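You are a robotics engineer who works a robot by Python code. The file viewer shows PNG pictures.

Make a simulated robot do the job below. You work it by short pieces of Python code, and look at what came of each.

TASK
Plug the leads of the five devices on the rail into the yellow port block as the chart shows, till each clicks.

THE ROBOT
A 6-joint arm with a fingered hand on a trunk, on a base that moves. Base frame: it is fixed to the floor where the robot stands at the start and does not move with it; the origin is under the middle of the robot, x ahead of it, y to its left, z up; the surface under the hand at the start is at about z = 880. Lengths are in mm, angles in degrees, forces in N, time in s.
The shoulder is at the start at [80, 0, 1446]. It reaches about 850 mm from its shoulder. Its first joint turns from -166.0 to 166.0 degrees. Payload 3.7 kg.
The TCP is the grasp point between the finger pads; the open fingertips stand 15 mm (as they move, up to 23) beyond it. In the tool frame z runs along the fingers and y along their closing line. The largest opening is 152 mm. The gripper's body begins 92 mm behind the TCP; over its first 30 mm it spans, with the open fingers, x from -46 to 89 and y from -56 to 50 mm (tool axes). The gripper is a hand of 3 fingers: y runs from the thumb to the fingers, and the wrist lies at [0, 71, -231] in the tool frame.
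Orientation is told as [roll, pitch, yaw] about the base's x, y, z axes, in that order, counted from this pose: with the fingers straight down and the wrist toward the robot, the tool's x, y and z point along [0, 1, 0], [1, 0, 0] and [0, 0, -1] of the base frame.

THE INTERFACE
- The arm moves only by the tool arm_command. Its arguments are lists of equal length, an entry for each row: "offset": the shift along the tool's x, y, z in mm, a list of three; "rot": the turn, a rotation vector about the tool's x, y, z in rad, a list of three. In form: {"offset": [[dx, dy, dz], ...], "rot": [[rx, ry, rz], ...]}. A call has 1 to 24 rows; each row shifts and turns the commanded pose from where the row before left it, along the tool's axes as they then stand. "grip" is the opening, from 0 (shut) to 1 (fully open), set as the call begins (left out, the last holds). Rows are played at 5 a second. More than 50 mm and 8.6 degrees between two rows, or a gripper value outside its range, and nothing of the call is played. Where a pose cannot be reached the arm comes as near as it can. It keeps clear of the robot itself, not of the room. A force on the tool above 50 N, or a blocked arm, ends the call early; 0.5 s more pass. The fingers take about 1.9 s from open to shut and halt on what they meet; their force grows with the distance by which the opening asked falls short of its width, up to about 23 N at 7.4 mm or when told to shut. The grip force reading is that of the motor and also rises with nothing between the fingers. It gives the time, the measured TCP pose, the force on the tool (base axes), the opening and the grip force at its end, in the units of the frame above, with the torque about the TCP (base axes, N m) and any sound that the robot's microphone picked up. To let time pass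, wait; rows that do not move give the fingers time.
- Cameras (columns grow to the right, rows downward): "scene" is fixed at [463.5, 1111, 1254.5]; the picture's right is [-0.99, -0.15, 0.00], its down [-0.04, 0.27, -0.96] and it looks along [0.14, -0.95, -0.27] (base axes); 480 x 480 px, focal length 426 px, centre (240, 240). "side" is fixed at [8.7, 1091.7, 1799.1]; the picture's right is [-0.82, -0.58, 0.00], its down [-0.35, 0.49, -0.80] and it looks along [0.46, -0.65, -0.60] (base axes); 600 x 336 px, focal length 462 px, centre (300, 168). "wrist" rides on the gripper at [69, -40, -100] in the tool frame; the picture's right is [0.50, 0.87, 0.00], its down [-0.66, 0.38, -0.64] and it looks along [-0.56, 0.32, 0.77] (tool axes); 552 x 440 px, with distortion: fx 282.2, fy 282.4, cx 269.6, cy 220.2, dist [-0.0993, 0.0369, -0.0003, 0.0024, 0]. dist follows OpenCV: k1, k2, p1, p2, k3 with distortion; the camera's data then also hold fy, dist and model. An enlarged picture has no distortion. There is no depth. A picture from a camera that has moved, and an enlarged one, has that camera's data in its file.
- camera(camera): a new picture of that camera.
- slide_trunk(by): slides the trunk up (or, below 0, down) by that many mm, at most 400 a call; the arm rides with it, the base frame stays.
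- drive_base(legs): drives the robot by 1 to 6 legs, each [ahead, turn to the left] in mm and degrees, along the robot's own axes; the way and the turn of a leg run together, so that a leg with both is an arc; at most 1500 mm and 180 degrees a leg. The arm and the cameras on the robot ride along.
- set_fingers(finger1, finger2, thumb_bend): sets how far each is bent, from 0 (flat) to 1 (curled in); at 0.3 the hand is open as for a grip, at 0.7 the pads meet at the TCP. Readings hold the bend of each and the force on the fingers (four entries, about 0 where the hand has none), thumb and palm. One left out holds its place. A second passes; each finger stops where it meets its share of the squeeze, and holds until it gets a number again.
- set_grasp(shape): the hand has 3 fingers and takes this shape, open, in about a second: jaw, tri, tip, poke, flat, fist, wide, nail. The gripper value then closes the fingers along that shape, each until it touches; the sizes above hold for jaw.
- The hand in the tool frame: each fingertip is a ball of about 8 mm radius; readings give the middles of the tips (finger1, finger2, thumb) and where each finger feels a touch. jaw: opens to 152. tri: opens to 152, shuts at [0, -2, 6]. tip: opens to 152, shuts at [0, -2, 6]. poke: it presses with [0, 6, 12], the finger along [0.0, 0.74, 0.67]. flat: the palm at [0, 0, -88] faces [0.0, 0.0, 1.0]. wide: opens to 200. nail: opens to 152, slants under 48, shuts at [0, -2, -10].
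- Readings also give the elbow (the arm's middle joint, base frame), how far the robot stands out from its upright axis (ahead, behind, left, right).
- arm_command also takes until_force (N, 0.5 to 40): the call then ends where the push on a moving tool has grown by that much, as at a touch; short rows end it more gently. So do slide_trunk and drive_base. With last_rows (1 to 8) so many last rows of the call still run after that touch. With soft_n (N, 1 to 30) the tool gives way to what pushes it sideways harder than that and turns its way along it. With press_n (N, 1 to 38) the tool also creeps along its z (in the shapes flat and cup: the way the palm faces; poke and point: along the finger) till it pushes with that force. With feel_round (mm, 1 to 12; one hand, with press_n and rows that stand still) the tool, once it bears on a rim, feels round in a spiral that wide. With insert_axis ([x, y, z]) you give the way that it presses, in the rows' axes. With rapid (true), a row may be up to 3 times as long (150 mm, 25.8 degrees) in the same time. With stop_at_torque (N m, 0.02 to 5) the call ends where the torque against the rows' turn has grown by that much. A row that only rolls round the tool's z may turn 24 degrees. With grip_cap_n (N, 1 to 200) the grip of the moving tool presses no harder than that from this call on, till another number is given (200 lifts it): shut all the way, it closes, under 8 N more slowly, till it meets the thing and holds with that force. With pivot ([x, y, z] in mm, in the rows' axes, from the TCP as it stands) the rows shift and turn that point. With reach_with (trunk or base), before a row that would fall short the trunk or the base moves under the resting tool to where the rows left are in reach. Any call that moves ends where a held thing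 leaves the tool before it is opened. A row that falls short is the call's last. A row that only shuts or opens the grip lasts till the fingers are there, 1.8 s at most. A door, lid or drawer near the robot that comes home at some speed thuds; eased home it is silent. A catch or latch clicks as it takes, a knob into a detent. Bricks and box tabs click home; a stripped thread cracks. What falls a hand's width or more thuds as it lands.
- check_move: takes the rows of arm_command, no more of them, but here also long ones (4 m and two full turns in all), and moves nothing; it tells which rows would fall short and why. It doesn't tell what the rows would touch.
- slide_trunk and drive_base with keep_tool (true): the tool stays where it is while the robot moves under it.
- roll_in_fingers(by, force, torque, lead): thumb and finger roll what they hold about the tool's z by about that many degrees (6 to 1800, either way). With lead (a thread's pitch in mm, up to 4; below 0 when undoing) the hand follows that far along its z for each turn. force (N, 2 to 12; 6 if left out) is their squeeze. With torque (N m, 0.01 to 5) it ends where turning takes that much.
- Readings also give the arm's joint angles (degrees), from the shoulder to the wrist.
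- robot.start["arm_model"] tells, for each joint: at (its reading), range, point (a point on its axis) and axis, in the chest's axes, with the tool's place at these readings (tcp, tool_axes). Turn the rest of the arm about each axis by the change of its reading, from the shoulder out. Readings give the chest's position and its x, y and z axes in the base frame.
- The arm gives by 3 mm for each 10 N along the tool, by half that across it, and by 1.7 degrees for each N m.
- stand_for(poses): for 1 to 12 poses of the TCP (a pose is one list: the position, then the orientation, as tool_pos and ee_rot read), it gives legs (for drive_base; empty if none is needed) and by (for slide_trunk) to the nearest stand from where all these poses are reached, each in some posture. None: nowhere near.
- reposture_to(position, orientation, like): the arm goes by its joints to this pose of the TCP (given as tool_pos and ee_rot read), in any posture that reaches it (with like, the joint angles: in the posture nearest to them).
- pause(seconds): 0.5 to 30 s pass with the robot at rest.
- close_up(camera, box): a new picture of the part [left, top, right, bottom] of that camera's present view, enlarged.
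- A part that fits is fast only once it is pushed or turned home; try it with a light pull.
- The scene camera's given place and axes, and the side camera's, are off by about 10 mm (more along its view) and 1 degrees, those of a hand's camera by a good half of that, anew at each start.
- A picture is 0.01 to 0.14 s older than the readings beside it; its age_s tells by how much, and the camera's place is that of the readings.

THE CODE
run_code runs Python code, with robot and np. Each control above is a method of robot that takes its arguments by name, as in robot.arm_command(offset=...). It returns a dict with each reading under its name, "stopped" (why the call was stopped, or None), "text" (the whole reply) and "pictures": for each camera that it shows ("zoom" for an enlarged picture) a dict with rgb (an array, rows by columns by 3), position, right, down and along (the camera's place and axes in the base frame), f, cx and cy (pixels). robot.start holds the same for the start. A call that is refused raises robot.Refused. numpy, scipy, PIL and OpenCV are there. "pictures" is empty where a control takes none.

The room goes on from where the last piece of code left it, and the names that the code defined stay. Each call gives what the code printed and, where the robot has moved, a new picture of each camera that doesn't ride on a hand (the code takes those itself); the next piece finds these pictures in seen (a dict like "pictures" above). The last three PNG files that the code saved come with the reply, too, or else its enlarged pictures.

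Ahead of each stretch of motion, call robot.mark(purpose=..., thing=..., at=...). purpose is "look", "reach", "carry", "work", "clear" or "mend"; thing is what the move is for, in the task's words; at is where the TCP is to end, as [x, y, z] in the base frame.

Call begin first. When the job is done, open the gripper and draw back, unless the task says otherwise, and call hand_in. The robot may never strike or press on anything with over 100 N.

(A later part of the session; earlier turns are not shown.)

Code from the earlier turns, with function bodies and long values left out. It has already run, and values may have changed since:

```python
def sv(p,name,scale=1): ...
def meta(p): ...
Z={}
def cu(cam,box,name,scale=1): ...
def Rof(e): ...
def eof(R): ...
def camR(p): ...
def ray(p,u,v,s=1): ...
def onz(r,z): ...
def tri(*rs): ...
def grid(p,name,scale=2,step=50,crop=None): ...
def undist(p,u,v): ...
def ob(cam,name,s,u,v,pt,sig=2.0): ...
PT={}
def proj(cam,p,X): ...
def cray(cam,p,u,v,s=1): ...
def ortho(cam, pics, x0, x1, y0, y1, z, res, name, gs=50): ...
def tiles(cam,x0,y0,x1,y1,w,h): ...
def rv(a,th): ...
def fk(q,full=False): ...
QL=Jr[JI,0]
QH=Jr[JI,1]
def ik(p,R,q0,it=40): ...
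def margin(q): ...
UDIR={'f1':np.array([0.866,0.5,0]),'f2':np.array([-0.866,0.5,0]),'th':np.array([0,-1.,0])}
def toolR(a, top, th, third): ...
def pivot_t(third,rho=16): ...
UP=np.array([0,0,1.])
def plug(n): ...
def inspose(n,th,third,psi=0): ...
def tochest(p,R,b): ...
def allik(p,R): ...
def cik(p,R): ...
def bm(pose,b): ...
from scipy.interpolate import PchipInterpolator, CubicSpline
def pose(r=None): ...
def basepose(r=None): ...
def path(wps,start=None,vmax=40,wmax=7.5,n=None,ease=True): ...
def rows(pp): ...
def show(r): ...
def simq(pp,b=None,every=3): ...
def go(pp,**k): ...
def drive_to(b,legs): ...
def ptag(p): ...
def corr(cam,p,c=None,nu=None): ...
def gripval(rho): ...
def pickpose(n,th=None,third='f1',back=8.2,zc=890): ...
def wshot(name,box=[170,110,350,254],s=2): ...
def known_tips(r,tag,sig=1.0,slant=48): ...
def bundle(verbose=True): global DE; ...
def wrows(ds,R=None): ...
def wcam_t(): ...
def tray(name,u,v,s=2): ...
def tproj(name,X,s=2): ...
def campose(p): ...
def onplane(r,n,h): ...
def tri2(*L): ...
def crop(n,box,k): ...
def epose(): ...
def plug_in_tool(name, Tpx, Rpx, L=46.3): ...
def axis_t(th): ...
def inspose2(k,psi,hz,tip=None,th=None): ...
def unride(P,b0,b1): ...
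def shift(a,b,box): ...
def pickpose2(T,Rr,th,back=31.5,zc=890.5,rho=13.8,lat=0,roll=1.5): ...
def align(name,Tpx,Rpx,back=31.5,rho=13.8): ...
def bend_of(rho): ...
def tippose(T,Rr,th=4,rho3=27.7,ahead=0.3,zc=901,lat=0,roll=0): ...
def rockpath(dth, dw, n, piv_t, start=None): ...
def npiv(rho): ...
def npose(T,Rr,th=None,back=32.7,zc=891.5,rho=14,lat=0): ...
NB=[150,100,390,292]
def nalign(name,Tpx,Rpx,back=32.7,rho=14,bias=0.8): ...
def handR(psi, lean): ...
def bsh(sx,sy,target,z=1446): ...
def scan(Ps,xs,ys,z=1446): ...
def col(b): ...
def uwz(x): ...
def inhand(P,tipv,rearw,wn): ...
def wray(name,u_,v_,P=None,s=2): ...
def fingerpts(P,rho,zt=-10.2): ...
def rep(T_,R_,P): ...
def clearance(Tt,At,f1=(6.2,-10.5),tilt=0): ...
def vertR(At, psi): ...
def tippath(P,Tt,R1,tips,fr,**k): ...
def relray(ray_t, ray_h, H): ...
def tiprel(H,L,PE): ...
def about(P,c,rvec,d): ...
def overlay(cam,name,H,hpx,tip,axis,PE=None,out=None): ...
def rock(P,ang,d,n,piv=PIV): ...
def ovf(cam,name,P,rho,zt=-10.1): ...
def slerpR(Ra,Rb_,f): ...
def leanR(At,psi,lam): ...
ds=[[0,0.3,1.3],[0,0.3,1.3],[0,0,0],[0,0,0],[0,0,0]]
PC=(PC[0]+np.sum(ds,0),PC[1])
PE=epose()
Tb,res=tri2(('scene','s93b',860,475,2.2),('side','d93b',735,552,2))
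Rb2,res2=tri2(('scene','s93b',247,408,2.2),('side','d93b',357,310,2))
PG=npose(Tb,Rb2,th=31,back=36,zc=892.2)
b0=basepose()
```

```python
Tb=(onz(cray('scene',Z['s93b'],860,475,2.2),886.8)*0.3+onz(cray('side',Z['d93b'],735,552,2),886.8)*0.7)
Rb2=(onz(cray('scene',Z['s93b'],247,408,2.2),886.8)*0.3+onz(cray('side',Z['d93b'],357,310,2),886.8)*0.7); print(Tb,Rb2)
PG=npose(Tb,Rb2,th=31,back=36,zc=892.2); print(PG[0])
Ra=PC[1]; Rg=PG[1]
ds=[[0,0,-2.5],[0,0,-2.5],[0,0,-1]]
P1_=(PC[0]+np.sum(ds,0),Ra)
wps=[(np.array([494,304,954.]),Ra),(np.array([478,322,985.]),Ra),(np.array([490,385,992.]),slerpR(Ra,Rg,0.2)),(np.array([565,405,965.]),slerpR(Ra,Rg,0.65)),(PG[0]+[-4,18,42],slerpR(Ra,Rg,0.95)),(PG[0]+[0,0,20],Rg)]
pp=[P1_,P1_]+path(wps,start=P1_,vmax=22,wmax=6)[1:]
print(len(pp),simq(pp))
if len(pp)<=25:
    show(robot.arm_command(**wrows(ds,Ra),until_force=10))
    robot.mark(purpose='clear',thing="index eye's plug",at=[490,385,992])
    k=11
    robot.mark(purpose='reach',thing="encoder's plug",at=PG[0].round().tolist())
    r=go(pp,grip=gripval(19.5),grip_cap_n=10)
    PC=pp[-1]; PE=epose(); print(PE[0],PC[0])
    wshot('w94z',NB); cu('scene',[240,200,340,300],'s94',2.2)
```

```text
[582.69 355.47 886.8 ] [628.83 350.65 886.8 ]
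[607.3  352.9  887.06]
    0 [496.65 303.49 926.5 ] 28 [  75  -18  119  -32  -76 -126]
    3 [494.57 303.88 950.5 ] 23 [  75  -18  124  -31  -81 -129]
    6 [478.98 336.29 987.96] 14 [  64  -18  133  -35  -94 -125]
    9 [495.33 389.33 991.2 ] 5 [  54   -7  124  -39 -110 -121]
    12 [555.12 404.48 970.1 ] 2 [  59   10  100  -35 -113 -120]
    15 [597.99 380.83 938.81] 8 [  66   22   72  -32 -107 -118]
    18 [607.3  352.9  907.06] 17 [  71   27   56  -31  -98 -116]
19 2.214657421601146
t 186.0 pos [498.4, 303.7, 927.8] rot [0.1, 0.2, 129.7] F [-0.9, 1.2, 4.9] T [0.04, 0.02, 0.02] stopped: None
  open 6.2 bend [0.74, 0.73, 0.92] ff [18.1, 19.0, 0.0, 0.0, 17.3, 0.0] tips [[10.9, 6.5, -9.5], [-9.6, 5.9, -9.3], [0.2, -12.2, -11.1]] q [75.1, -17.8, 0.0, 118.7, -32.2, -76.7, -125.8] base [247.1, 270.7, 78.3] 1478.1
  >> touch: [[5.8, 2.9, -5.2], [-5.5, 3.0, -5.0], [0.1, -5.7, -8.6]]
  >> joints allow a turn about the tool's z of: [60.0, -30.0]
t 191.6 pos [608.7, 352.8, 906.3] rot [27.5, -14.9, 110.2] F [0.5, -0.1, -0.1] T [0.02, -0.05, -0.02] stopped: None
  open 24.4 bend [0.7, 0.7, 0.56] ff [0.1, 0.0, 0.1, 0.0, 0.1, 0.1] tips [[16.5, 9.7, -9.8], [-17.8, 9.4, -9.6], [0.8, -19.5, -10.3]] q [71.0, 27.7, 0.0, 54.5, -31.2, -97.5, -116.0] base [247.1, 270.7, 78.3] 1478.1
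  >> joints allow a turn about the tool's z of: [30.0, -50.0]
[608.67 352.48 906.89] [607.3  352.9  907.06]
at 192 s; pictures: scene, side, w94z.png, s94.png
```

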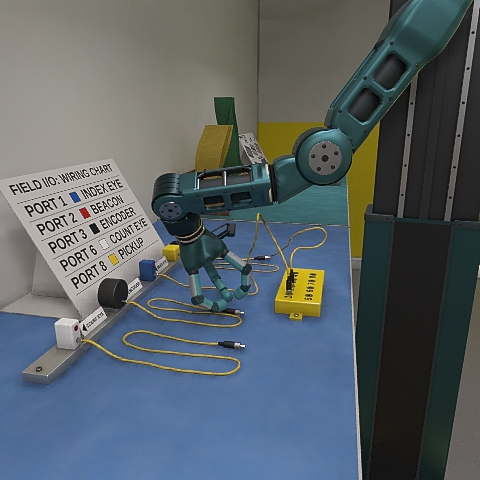

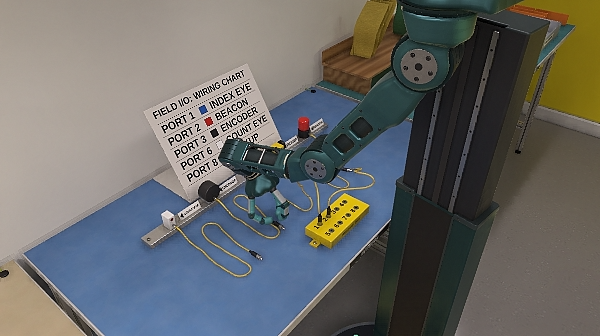

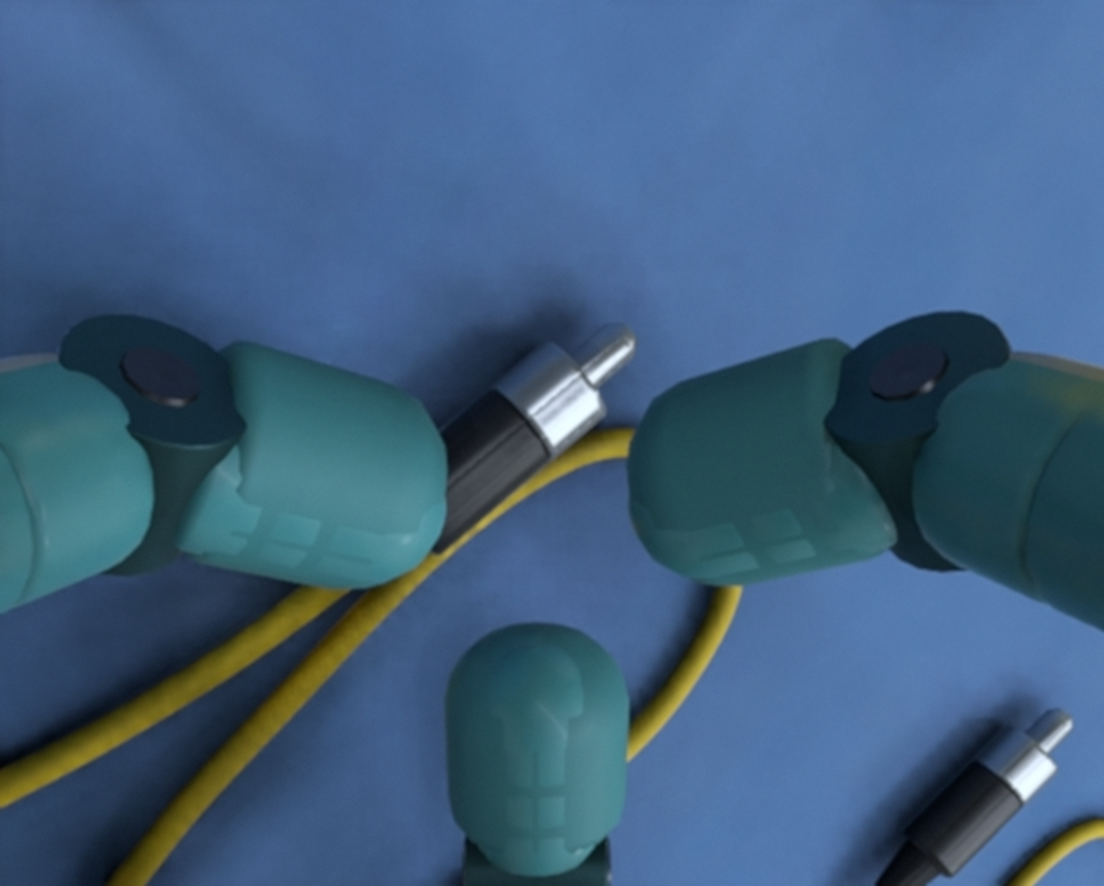

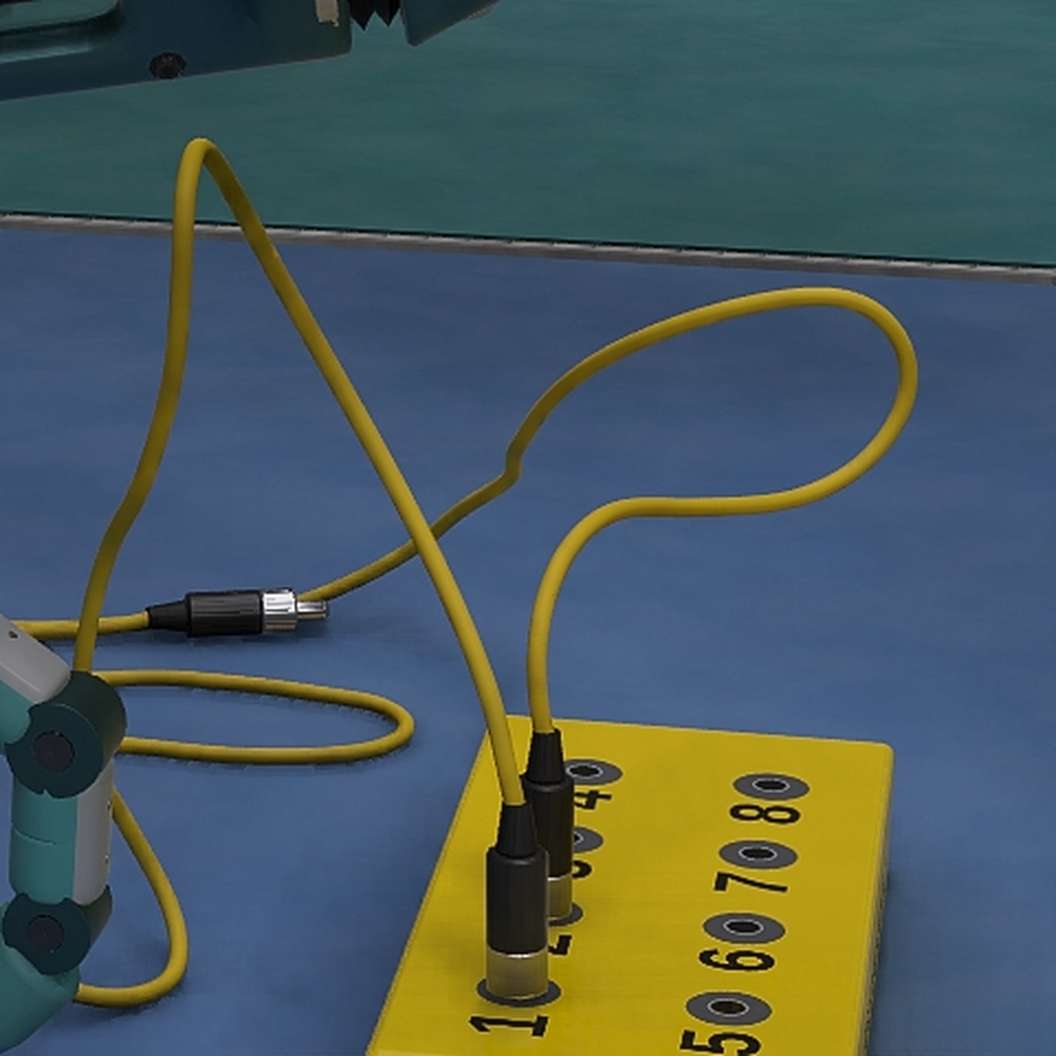

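```python
cor=PE[1]@np.array([0.6,1.04,0])
tw=onz(wray('w94z',629,333,PE),886.8)+cor; jw=onz(wray('w94z',521,421,PE),886.8)+cor
print(tw,jw,np.linalg.norm(tw-jw),Tb,Tb+(Rb2-Tb)/np.linalg.norm(Rb2-Tb)*19.2)
print('cmd-meas',PC[0]-PE[0])
```

```text
[582.53 356.28 887.34] [600.04 353.8  887.34] 17.68706161321875 [582.69 355.47 886.8 ] [601.78 353.47 886.8 ]
cmd-meas [-1.37  0.42  0.17]
at 192 s; pictures: none, as the robot has not moved
```

```python
ds=[[-0.4,0.3,-2.5],[-0.4,0.3,-4.5],[-0.2,0.2,-4.5],[0,0,-3.5],[0,0,-2.5],[0,0,-1.5],[0,0,-1.0],[0,0,0],[0,0,0]]
r=show(robot.arm_command(**wrows(ds,PC[1]),until_force=6))
PC=(PC[0]+np.sum(ds,0),PC[1]); PE=epose(); print(PE[0],PC[0])
wshot('w95z',NB)
```

```text
t 193.8 pos [609.3, 351.7, 887.0] rot [27.3, -15.0, 110.3] F [0.3, 0.7, 2.6] T [0.07, -0.05, 0.01] stopped: None
  open 23.6 bend [0.7, 0.7, 0.56] ff [0.0, 2.1, 0.0, 0.1, 0.0, 0.0] tips [[16.5, 9.7, -9.8], [-17.0, 9.8, -10.1], [0.8, -19.5, -10.3]] q [70.9, 29.2, 0.0, 47.3, -30.9, -92.5, -113.0] base [247.1, 270.7, 78.3] 1478.1
  >> mean force: [-0.13, 0.42, 1.94]
  >> touch: [-, [-39.9, 19.1, -7.6], -]
  >> joints allow a turn about the tool's z of: [20.0, -50.0]
[608.84 352.81 887.23] [606.3  353.7  887.06]
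at 194 s; pictures: scene, side, w95z.png
```

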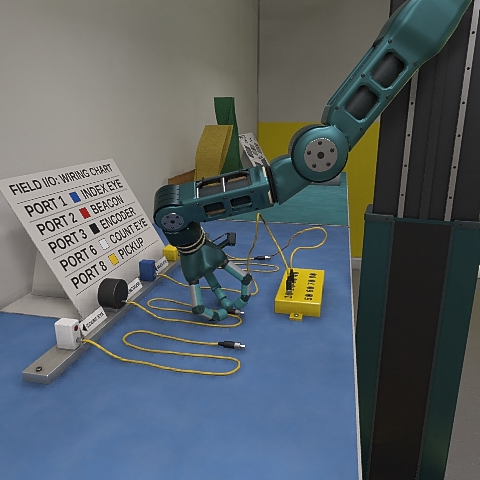

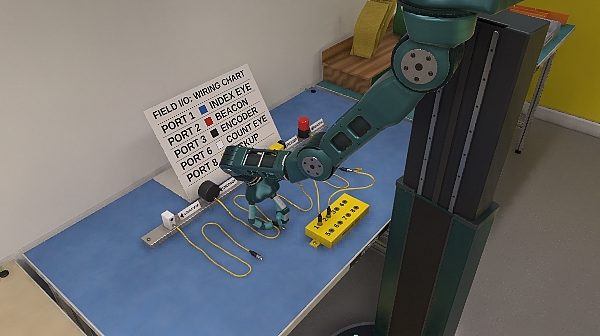

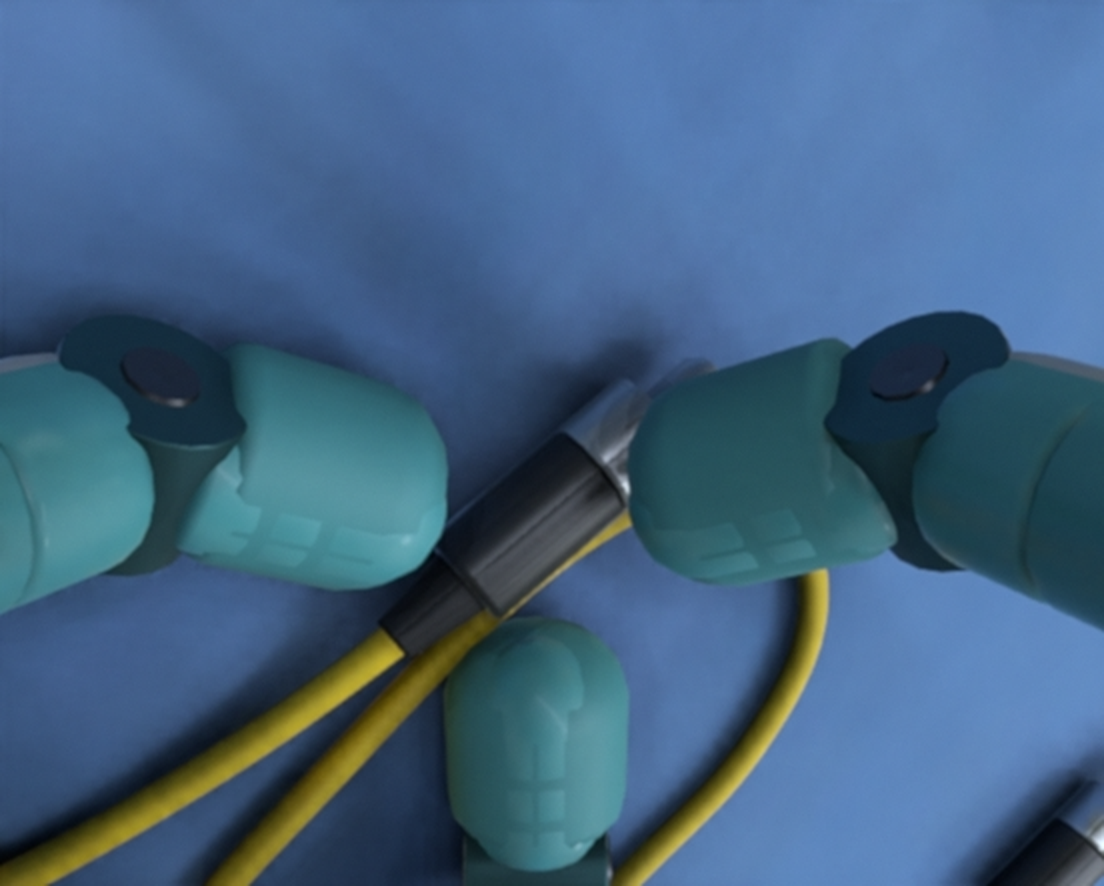

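```python
ds=[[-0.8,0.1,-0.4],[-0.3,0,-0.4],[0,0,0],[0,0,0],[0,0,0],[0,0,0]]
r=show(robot.arm_command(**wrows(ds,PC[1]),grip=0,grip_cap_n=10))
PC=(PC[0]+np.sum(ds,0),PC[1])
wshot('w96z',NB)
```

```text
t 195.6 pos [606.7, 352.7, 886.9] rot [27.3, -15.0, 110.3] F [1.0, -0.1, 3.5] T [0.09, -0.02, 0.03] stopped: None
  open 9.3 bend [0.77, 0.73, 0.59] ff [4.4, 2.5, 0.1, 0.0, 9.2, 0.0] tips [[5.2, 3.0, -14.9], [-11.7, 7.2, -9.4], [0.1, -14.7, -10.0]] q [70.9, 29.1, 0.0, 47.4, -30.9, -92.5, -112.9] base [247.1, 270.7, 78.3] 1478.1
  >> mean force: [1.21, -0.56, 3.14]
  >> touch: [[0.7, -0.2, -8.6], [-8.1, 1.7, -6.2], [-3.3, -9.4, -6.1]]
  >> joints allow a turn about the tool's z of: [20.0, -50.0]
at 196 s; pictures: scene, side, w96z.png
```

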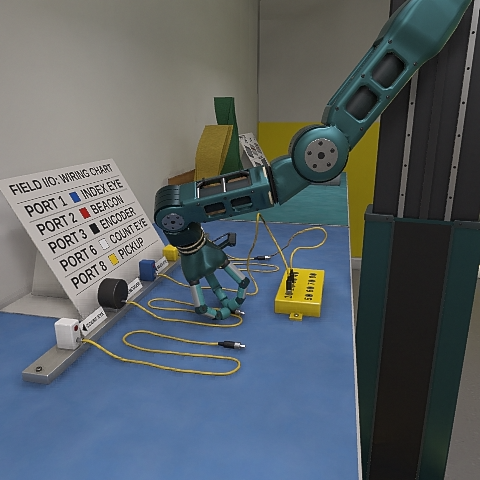

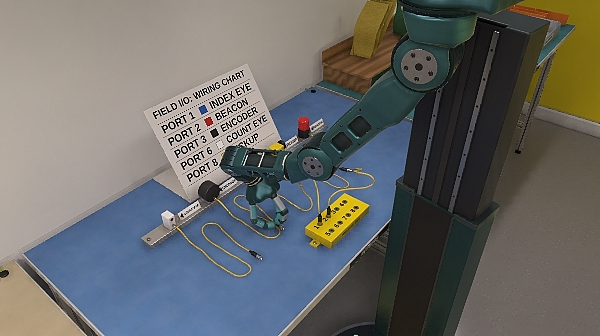

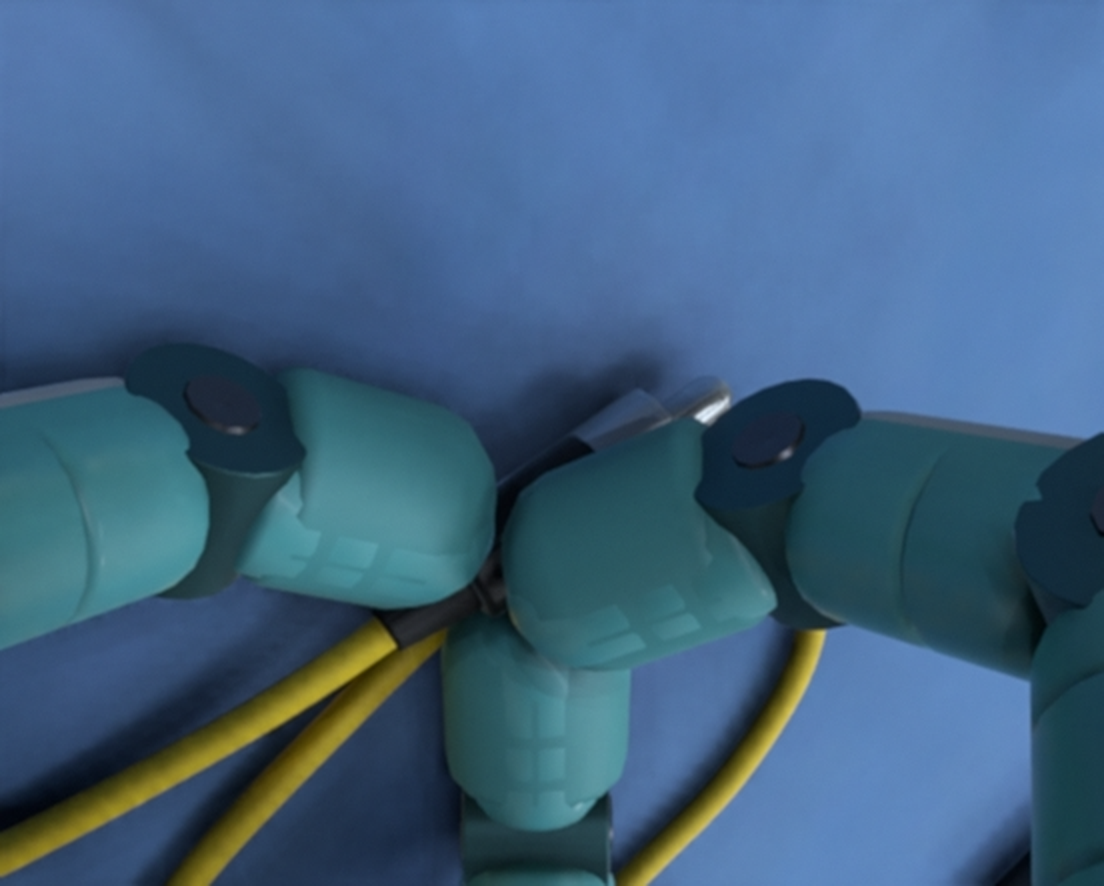

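```python
PE=epose(); print(PE[0])
cu('scene',[205,288,255,338],'s96',2.2); cu('side',[252,204,298,232],'d96',2)
```

```text
[607.07 352.76 886.57]
at 196 s; pictures: s96.png, d96.png
```

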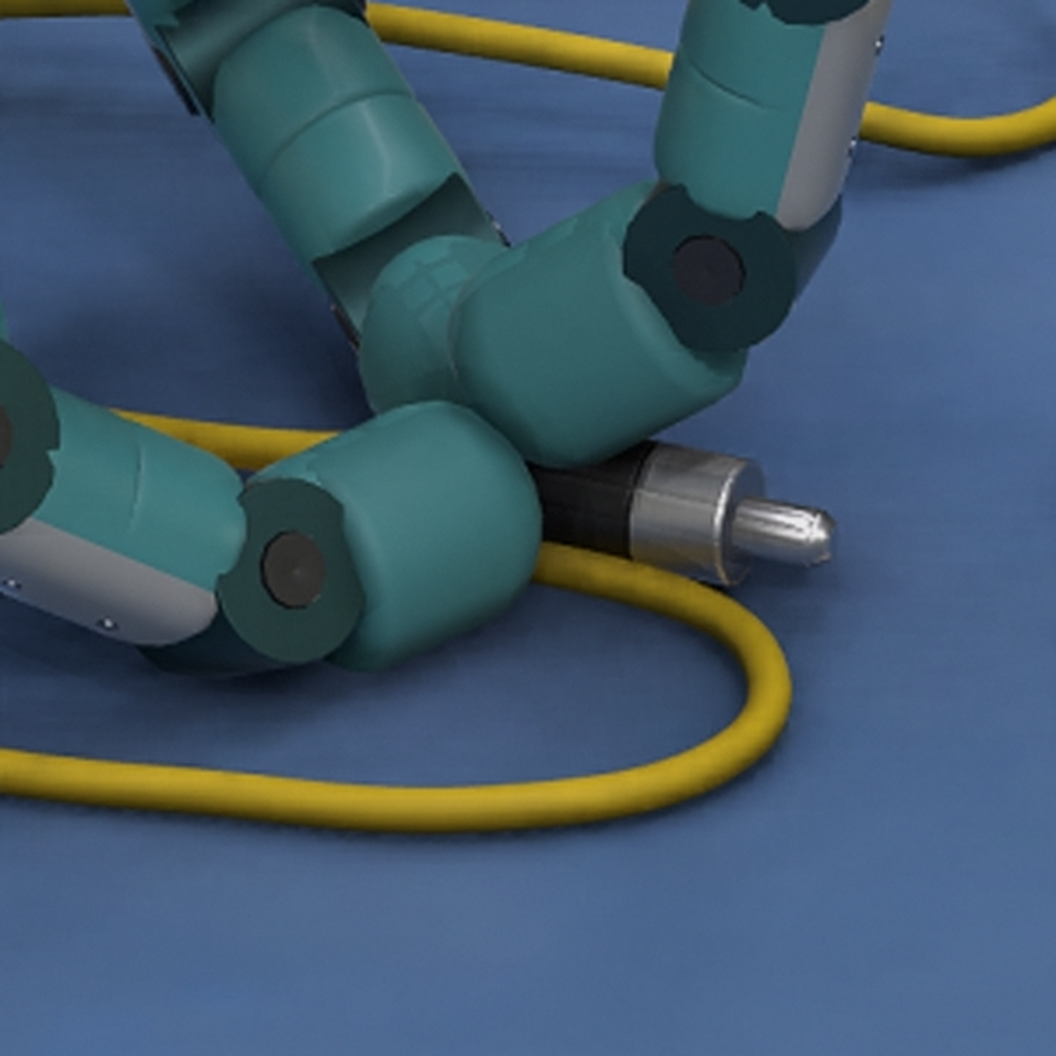

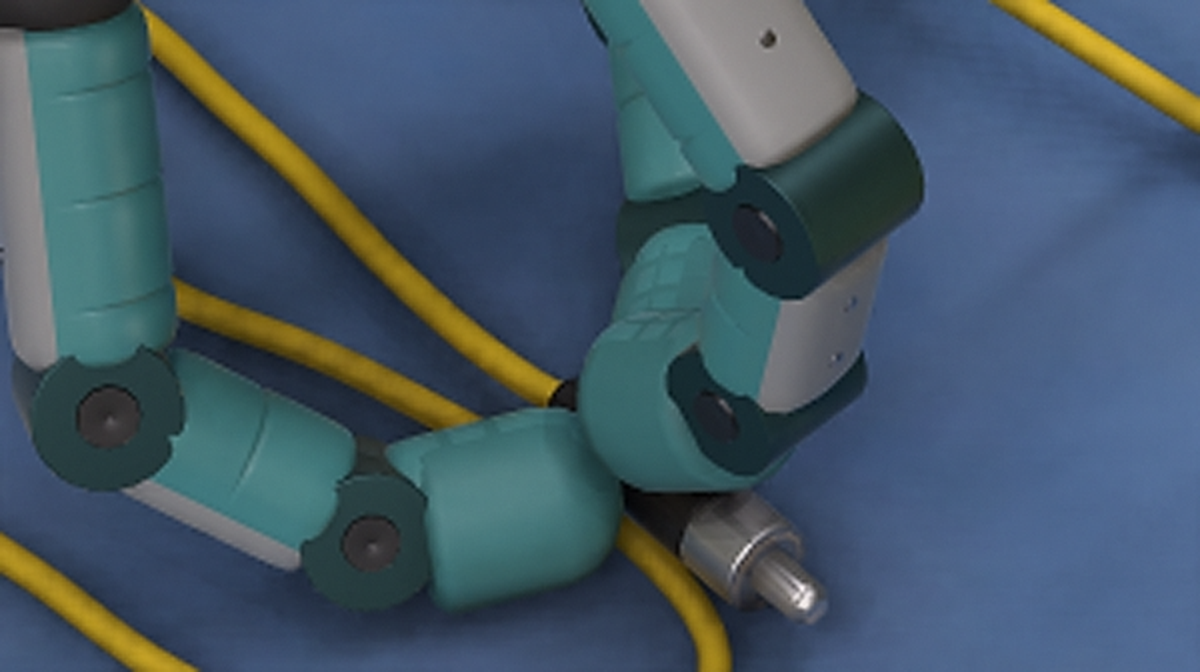

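```python
T_,res=tri2(('scene','s96',834,540,2.2),('side','d96',815,609,2)); R_,res2=tri(cray('side',Z['d96'],562,395,2),wray('w96z',388,631,PE)); print(T_,res,R_,res2)
rep(T_,R_,PE)
robot.mark(purpose='carry',thing="encoder's plug",at=[606,353,907])
ds=[[0,0,1.2],[0,0,1.5],[0,0,2],[0,0,3],[0,0,4],[0,0,5],[0,0,4],[0,0,2],[0,0,0],[0,0,0]]
r=show(robot.arm_command(**wrows(ds,PC[1])))
PC=(PC[0]+np.sum(ds,0),PC[1]); PE=epose(); print(PE[0])
wshot('w97z',NB); cu('scene',[205,276,255,326],'s97',2.2); cu('side',[252,197,298,225],'d97',2)
```

```text
[581.74 358.53 887.34] [np.float64(0.04295504700074052), np.float64(0.04295504700076948)] [627.59 347.28 887.56] [np.float64(0.07942431186621), np.float64(0.0794243118662226)]
tip [22.5  3.  12.6] rear [-17.5  -3.2 -11.6] len 47.2 theta 31 side 8 tip past ball line 36.1 ball above axis 2.8
t 198.3 pos [604.8, 354.1, 907.2] rot [27.4, -15.0, 110.2] F [-0.4, 0.0, -1.3] T [-0.01, -0.04, -0.03] stopped: None
  open 7.5 bend [0.77, 0.73, 0.59] ff [3.4, 7.4, 0.0, 0.0, 6.7, 0.1] tips [[5.2, 3.0, -14.9], [-11.3, 5.6, -8.7], [0.1, -14.7, -10.0]] q [70.8, 27.2, 0.0, 55.7, -31.3, -98.1, -116.2] base [247.1, 270.7, 78.3] 1478.1
  >> mean force: [0.05, -0.22, 0.05]
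  >> touch: [[-1.3, -0.4, -8.3], [-7.7, 1.1, -4.2], [-2.8, -8.0, -5.3]]
  >> joints allow a turn about the tool's z of: [30.0, -50.0]
[605.84 353.86 908.41]
at 198 s; pictures: scene, side, w97z.png, s97.png, d97.png
```

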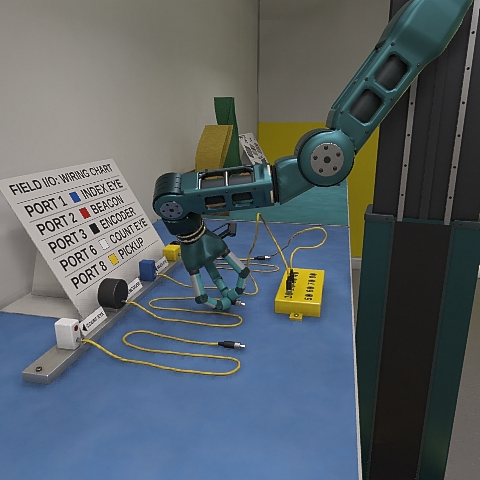

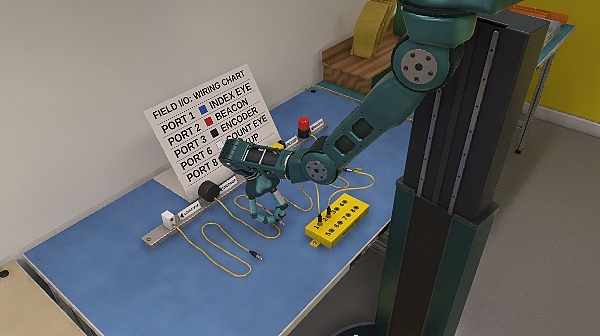

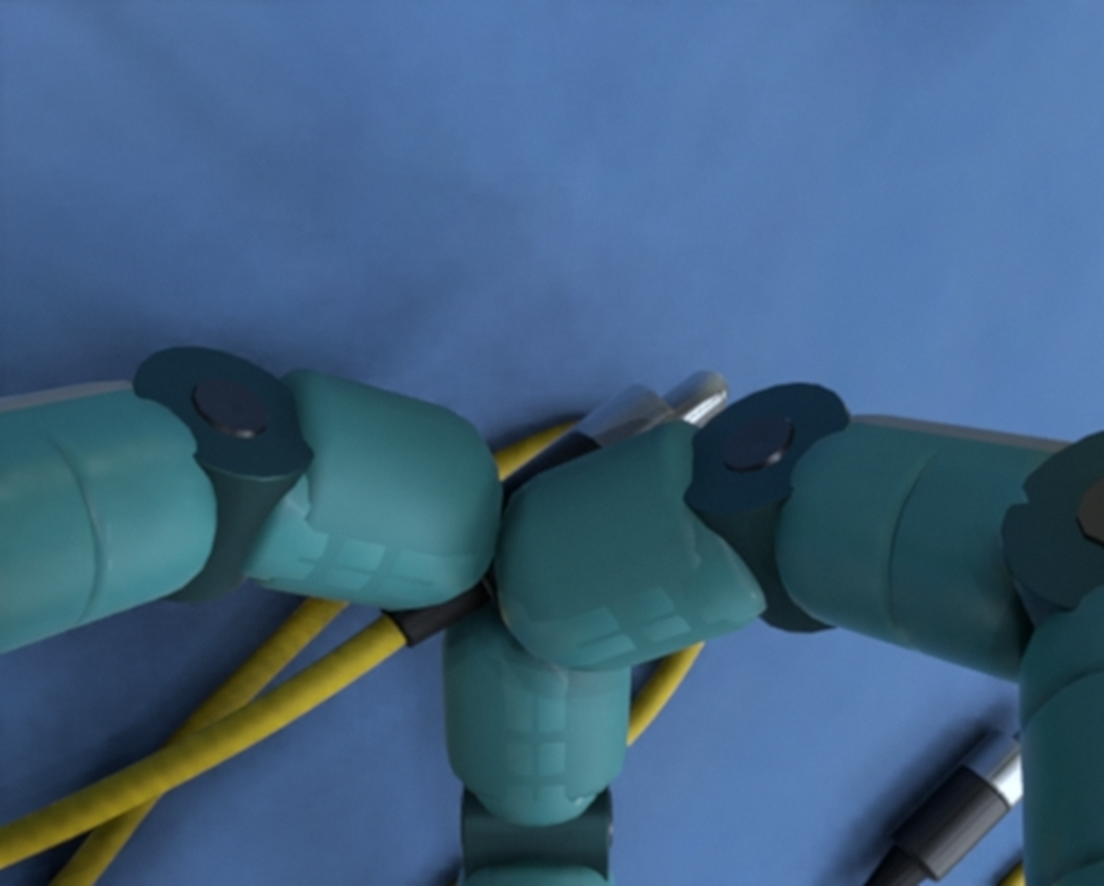

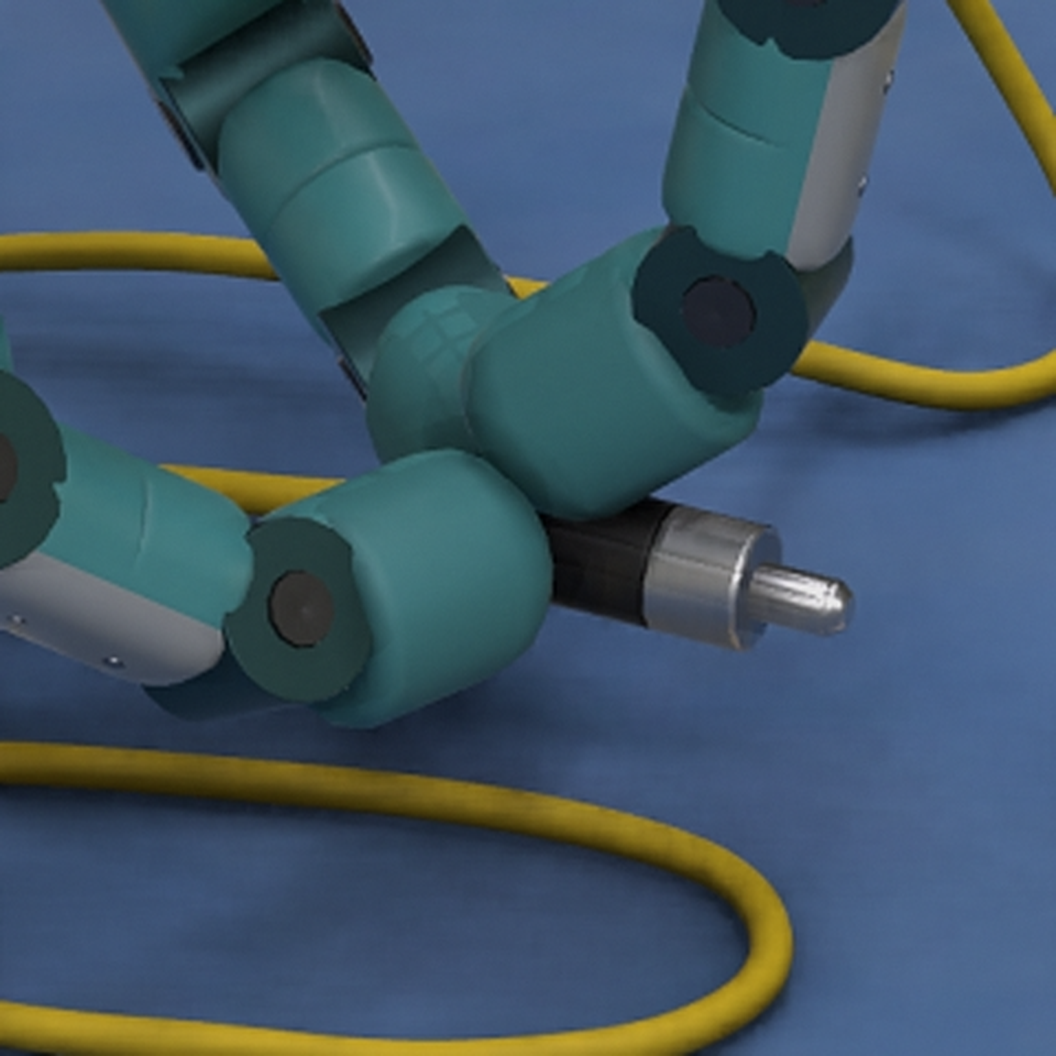

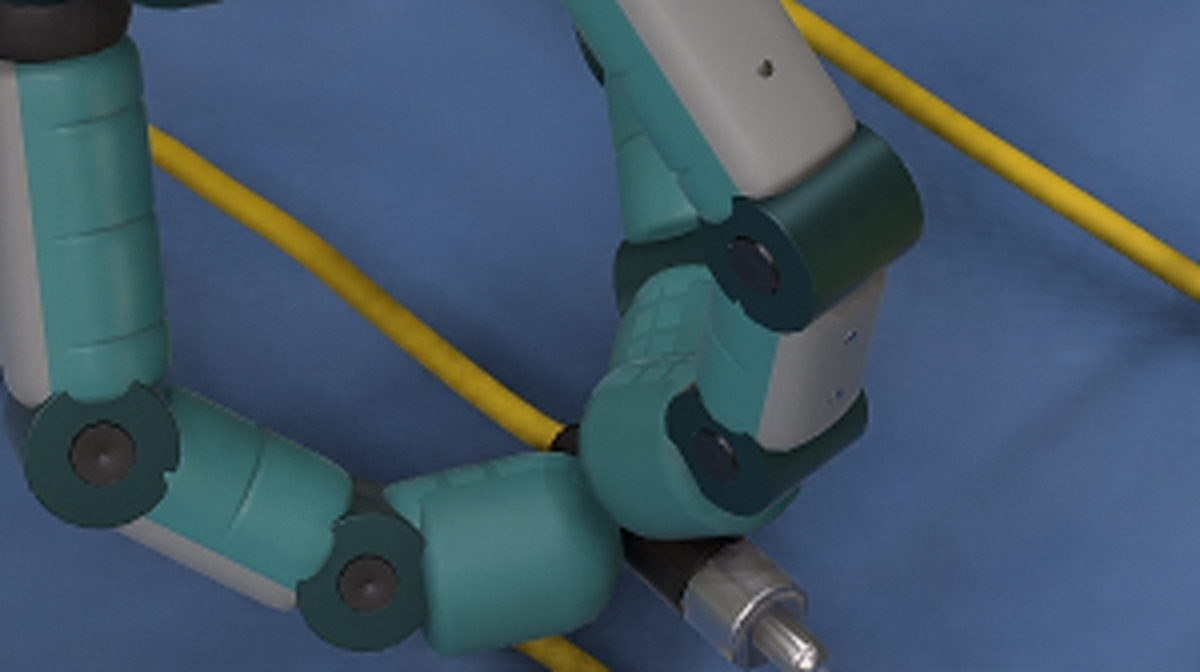

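```python
T_,res=tri(cray('scene',Z['s97'],852,610,2.2),cray('side',Z['d97'],816,662,2),wray('w97z',722,383,PE)); R_,res2=tri(cray('side',Z['d97'],565,441,2),wray('w97z',398,630,PE)); print(T_,res,R_,res2)
Tt,At=rep(T_,R_,PE)
for tl in (0,5,10): print(tl,clearance(Tt,At,f1=(6,-14.9),tilt=tl))
H=PT['P3']; b0=basepose()
for psi in (-45,-35,-25,-15):
    R1=leanR(At,psi,6); p1=H+[0,0,5]-R1@Tt
    m1,q1=bm((p1,R1),b0); m2,q2=bm((H+[0,0,20],handR(psi,0)),b0)
    print(psi,np.degrees(np.arccos(-R1[2,2])).round(),round(m1),None if q1 is None else np.round(q1),round(m2),None if q2 is None else np.round(q2))
cu('scene',[230,200,340,310],'s98',2.2); cu('side',[280,155,390,245],'d98',2)
```

```text
[580.32 359.45 906.66] [np.float64(0.5260336445875247), np.float64(0.4377064424918968), np.float64(0.17942767008464788)] [625.34 348.84 909.74] [np.float64(0.17800718201098104), np.float64(0.17800718201125548)]
tip [21.4  2.9 14.8] rear [-16.4  -2.9 -11.4] len 46.4 theta 35 side 7 tip past ball line 36.5 ball above axis 3.1
0 [np.float64(4.3), np.float64(9.2), np.float64(-0.6), np.float64(21.4)]
5 [np.float64(6.9), np.float64(10.9), np.float64(5.0), np.float64(22.2)]
10 [np.float64(9.4), np.float64(12.6), np.float64(10.5), np.float64(22.8)]
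-45 50.0 4 [  55.  -15.   94.  -74. -111.  -37.] 13 [  91.   -7.  110.  -41. -102.  -97.]
-35 50.0 12 [  54.  -21.   98.  -76. -103.  -38.] 20 [  91.   -9.  112.  -40.  -95. -104.]
-25 50.0 24 [ 55. -26. 102. -79. -91. -38.] 26 [  92.  -11.  114.  -38.  -89. -112.]
-15 50.0 34 [ 61. -32. 104. -83. -75. -38.] 31 [  93.  -13.  116.  -34.  -82. -121.]
at 198 s; pictures: s98.png, d98.png
```

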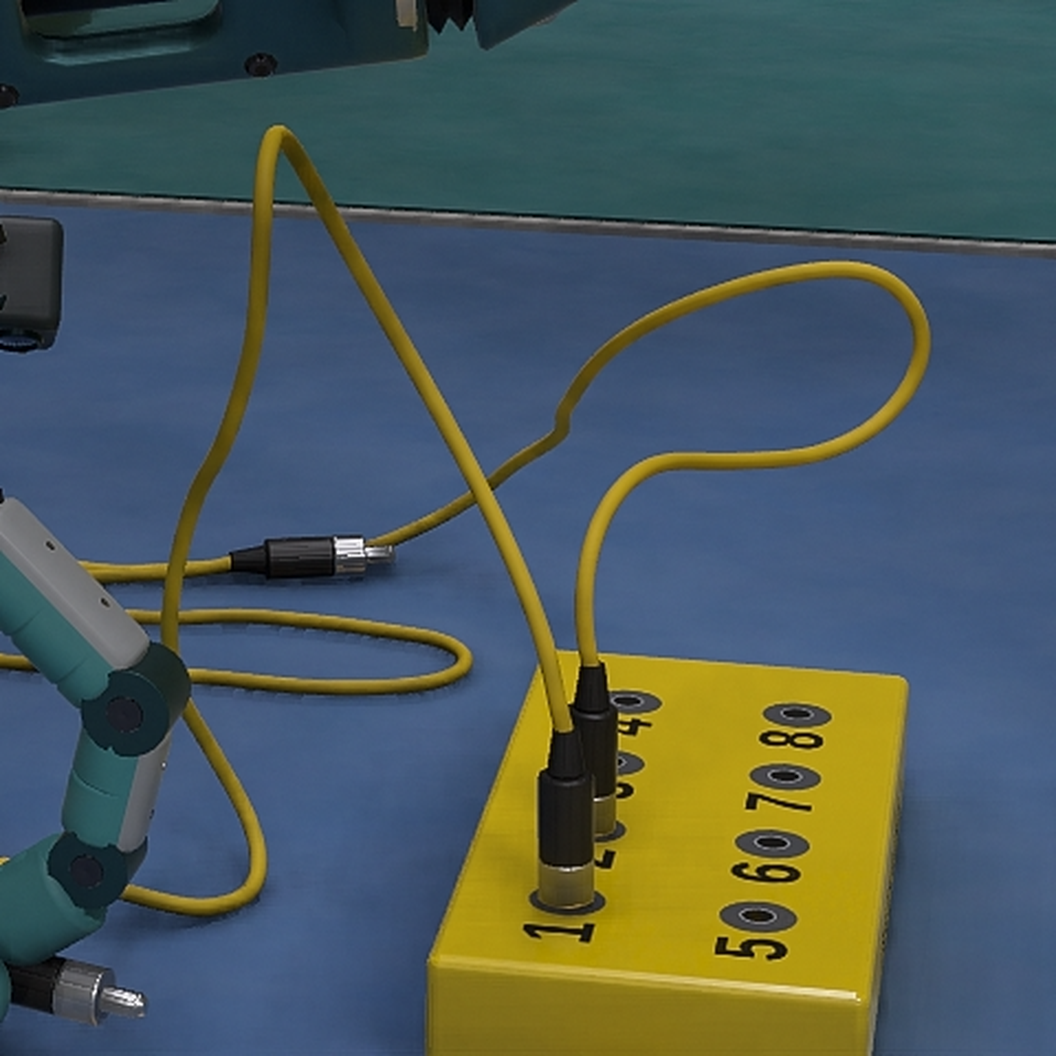

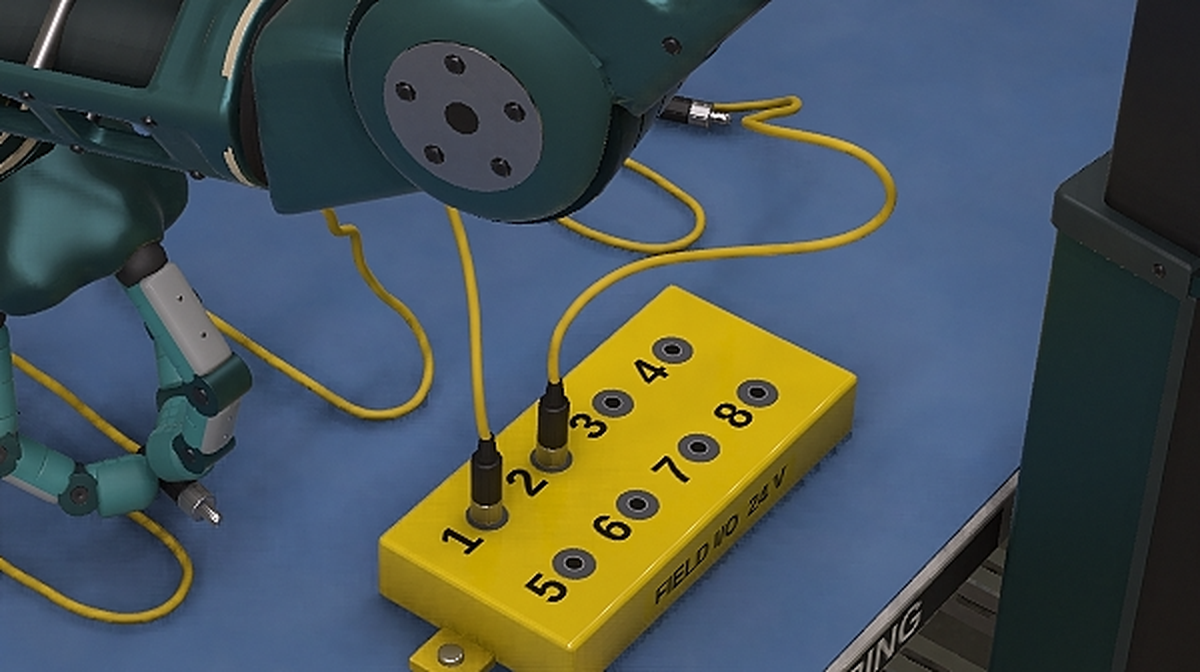

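```python
def curve3d(sp,dp,sn,dn):
    # match a polyline in the scene picture to one in the side picture by the epipolar residual
    dp=np.array(dp,float); s=np.r_[0,np.cumsum(np.linalg.norm(np.diff(dp,axis=0),axis=1))]; f=PchipInterpolator(s,dp); cand=f(np.linspace(0,s[-1],300))
    for x in sp:
        o=[tri2(('scene',sn,*x,2.2),('side',dn,*c_,2)) for c_ in cand]; e=np.array([a_[1][0] for a_ in o])
        idx=[i for i in range(1,len(e)-1) if e[i]<=e[i-1] and e[i]<e[i+1] and e[i]<1.5]
        print(x,[o[i][0].round() for i in idx])
curve3d([(585,600),(605,510),(660,462),(740,461),(820,455),(890,415),(922,350),(900,290),(830,268),(700,297),(600,360),(560,430),(480,495)],[(555,380),(556,340),(585,297),(640,265),(720,252),(800,247),(860,232),(888,195),(870,160),(820,138),(748,122),(795,104),(720,106)],'s98','d98')
def chk(P_,P0=None):
    P0=P0 or PC
    r_=robot.check_move(**rows([P0,P_])); return r_['text'].replace('\n',' | ')[:330]
for psi in (-30,-15,0,12):
    R1=leanR(At,psi,7)
    for dx in (0,-30):
        p1=H+[dx,0,5-dx]-R1@Tt; print(psi,dx,(p1+R1@np.array([0,71,-231])).round(),bm((p1,R1),b0)[1].round(),chk((p1,R1)))
print(QL,QH)
```

```text
(585, 600) [array([499., 260., 962.]), array([503., 126., 915.]), array([509., -24., 863.])]
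(605, 510) [array([495., 246., 978.]), array([497., 205., 965.]), array([502.,  24., 906.])]
(660, 462) [array([483., 276., 999.]), array([484., 217., 981.]), array([487.,  51., 929.])]
(740, 461) [array([ 467.,  314., 1012.]), array([466., 181., 971.]), array([466.,  64., 934.])]
(820, 455) [array([448., 154., 965.]), array([446.,  98., 947.])]
(890, 415) [array([432., 150., 974.])]
(922, 350) [array([ 427.,  198., 1004.]), array([425., 148., 990.])]
(900, 290) [array([ 439.,  361., 1061.]), array([ 435.,  248., 1031.]), array([ 431.,  146., 1004.])]
(830, 268) [array([ 451.,  316., 1053.]), array([ 451.,  298., 1048.]), array([ 447.,  147., 1009.])]
(700, 297) [array([ 477.,  143., 1000.])]
(600, 360) [array([502., 114., 975.]), array([502., 110., 973.]), array([503.,  89., 967.])]
(560, 430) [array([513.,  80., 946.]), array([514.,  46., 936.])]
(480, 495) [array([535.,  45., 916.]), array([536.,  24., 909.]), array([537.,  12., 905.])]
-30 0 [ 393.  405. 1060.] [ 55. -23. 101. -77. -96. -40.] every row is in reach | fingertips at the last pose, as now bent (base frame): [[486.0, 232.0, 946.0], [503.0, 232.0, 950.0], [488.0, 215.0, 954.0]]
-30 -30 [ 363.  405. 1090.] [  49.  -29.  111.  -76. -103.  -42.] every row is in reach | fingertips at the last pose, as now bent (base frame): [[456.0, 232.0, 976.0], [473.0, 233.0, 980.0], [458.0, 215.0, 984.0]]
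-15 0 [ 350.  373. 1060.] [ 62. -31. 105. -82. -74. -40.] every row is in reach | fingertips at the last pose, as now bent (base frame): [[484.0, 229.0, 946.0], [500.0, 234.0, 950.0], [491.0, 214.0, 954.0]]
-15 -30 [ 320.  373. 1090.] [ 55. -38. 114. -80. -82. -41.] every row is in reach | fingertips at the last pose, as now bent (base frame): [[454.0, 230.0, 976.0], [470.0, 234.0, 980.0], [461.0, 214.0, 984.0]]
0 0 [ 316.  331. 1060.] [  95.  -37.  107. -103.  -29.  -33.] every row is in reach | fingertips at the last pose, as now bent (base frame): [[483.0, 227.0, 946.0], [497.0, 235.0, 950.0], [493.0, 213.0, 954.0]]
0 -30 [ 286.  331. 1090.] [ 112.  -43.  115. -118.  -13.  -23.] would fall short: row 1 (row 1: the arm would meet the robot's body; short by 22.0 mm and 9.0 degrees; no clear posture reaches the last pose from here; it does with the base -100.0 mm ahead and 0.0 to the left; it does with the tool turned by [-9.0, 4.0, -11.0] degrees about the base axes; with reach_with the robot looks for a 
12 0 [ 298.  291. 1060.] [135. -35. 106. 106. -23. 104.] every row is in reach | fingertips at the last pose, as now bent (base frame): [[483.0, 224.0, 946.0], [495.0, 236.0, 950.0], [495.0, 213.0, 954.0]]
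12 -30 [ 268.  291. 1090.] [161. -39. 114.  88. -48. 117.] would fall short: row 1 (row 1: the arm can't take that pose from this posture; short by 25.0 mm and 10.0 degrees; no clear posture reaches the last pose from here; it does with the base -300.0 mm ahead and 0.0 to the left; it does with the tool turned by [2.0, 15.0, 1.0] degrees about the base axes; with reach_with the robot lo
[-164.  -66.    2. -164. -115. -172.] [164. 124. 147. 164.  55. 172.]
at 198 s; pictures: scene, side
```

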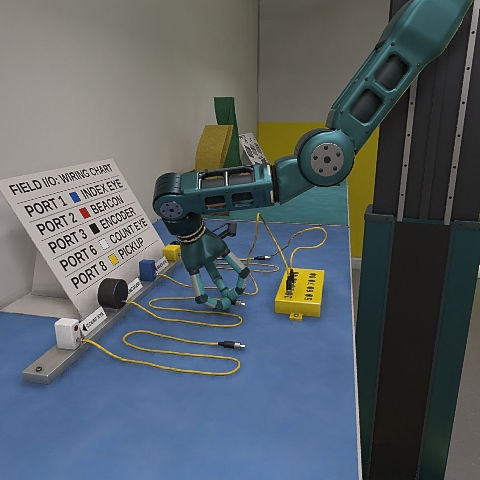

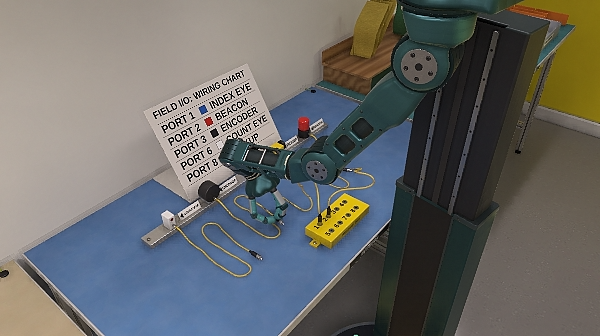

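```python
R1=leanR(At,-25,7)
P0=PC; t0=P0[0]+P0[1]@Tt
tips=[t0+[38,-12,30],[640,280,962],[630,205,975],[600,180,974],[568,188,958]]
pp=tippath(P0,Tt,R1,tips,[0.03,0.08,0.3,0.72,1],vmax=21,wmax=6.2)
print(len(pp),simq(pp,every=2))
if len(pp)<=25:
    print(robot.check_move(**rows(pp))['text'][:300])
def links(P,tips_):
    out={}
    for k,c in zip(['f1','f2','th'],tips_):
        u=UDIR[k]/np.linalg.norm(UDIR[k]); c=np.array(c,float); dip=c+20*(u*np.sin(np.radians(79))-UP*np.cos(np.radians(79)))
        pip=u*55-UP*41; bs=u*45-UP*88
        out[k]=[P[0]+P[1]@x for x in (c,dip,pip,bs)]
    return out
def plugdist(P,tips_,Hh):
    L_=links(P,tips_); res={}
    for k,v in L_.items():
        m=99
        for a_,b_ in zip(v[:-1],v[1:]):
            for s in np.linspace(0,1,15):
                x=a_+(b_-a_)*s
                for hh in np.linspace(0,37.5,16):
                    m=min(m,np.linalg.norm(x-Hh-UP*hh)-(5.7 if hh<28 else 3.8)-10.5)
        res[k]=round(m,1)
    return res
tp=r['fingertips']
Pf=(H+[0,0,-3.5]-R1@Tt,R1); print(plugdist(Pf,tp,PT['P2']),{k:np.round(v).tolist() for k,v in links(Pf,tp).items()})
```

```text
0 [605.2  353.8  908.96] 16 [  71   27   56  -31  -99 -117]
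    2 [625.06 350.74 924.39] 16 [  71   30   55  -32  -99 -117]
    4 [647.06 337.07 944.09] 16 [  73   33   55  -33  -99 -119]
    6 [660.77 303.93 957.65] 17 [  77   34   56  -35  -98 -122]
    8 [664.84 265.93 969.  ] 17 [  81   32   62  -36  -98 -126]
    10 [659.66 224.04 980.02] 19 [  85   26   75  -39  -96 -128]
    12 [651.5  197.1  987.47] 22 [  87   20   87  -41  -93 -126]
    14 [641.1  185.86 992.04] 27 [  88   12   98  -44  -88 -121]
    16 [627.61 178.14 995.44] 32 [  87    4  106  -49  -83 -112]
    18 [612.26 175.2  996.81] 37 [ 85  -4 110 -56 -77 -98]
    20 [594.32 177.77 993.38] 36 [ 82 -11 111 -66 -73 -80]
    22 [575.31 184.48 985.93] 39 [ 76 -17 108 -76 -74 -61]
    23 [570.84 186.5  983.98] 40 [ 75 -18 107 -78 -75 -56]
24 15.695378993991497
every row is in reach
fingertips at the last pose, as now bent (base frame): [[560.0, 196.0, 989.0], [577.0, 198.0, 993.0], [564.0, 180.0, 997.0]]
{'f1': np.float64(17.7), 'f2': np.float64(8.8), 'th': np.float64(34.1)} {'f1': [[484.0, 231.0, 938.0], [470.0, 239.0, 926.0], [440.0, 258.0, 919.0], [419.0, 278.0, 958.0]], 'f2': [[501.0, 232.0, 943.0], [515.0, 245.0, 950.0], [516.0, 273.0, 975.0], [482.0, 290.0, 1003.0]], 'th': [[488.0, 214.0, 947.0], [482.0, 199.0, 958.0], [463.0, 194.0, 986.0], [438.0, 226.0, 1013.0]]}
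at 198 s; pictures: scene, side
```

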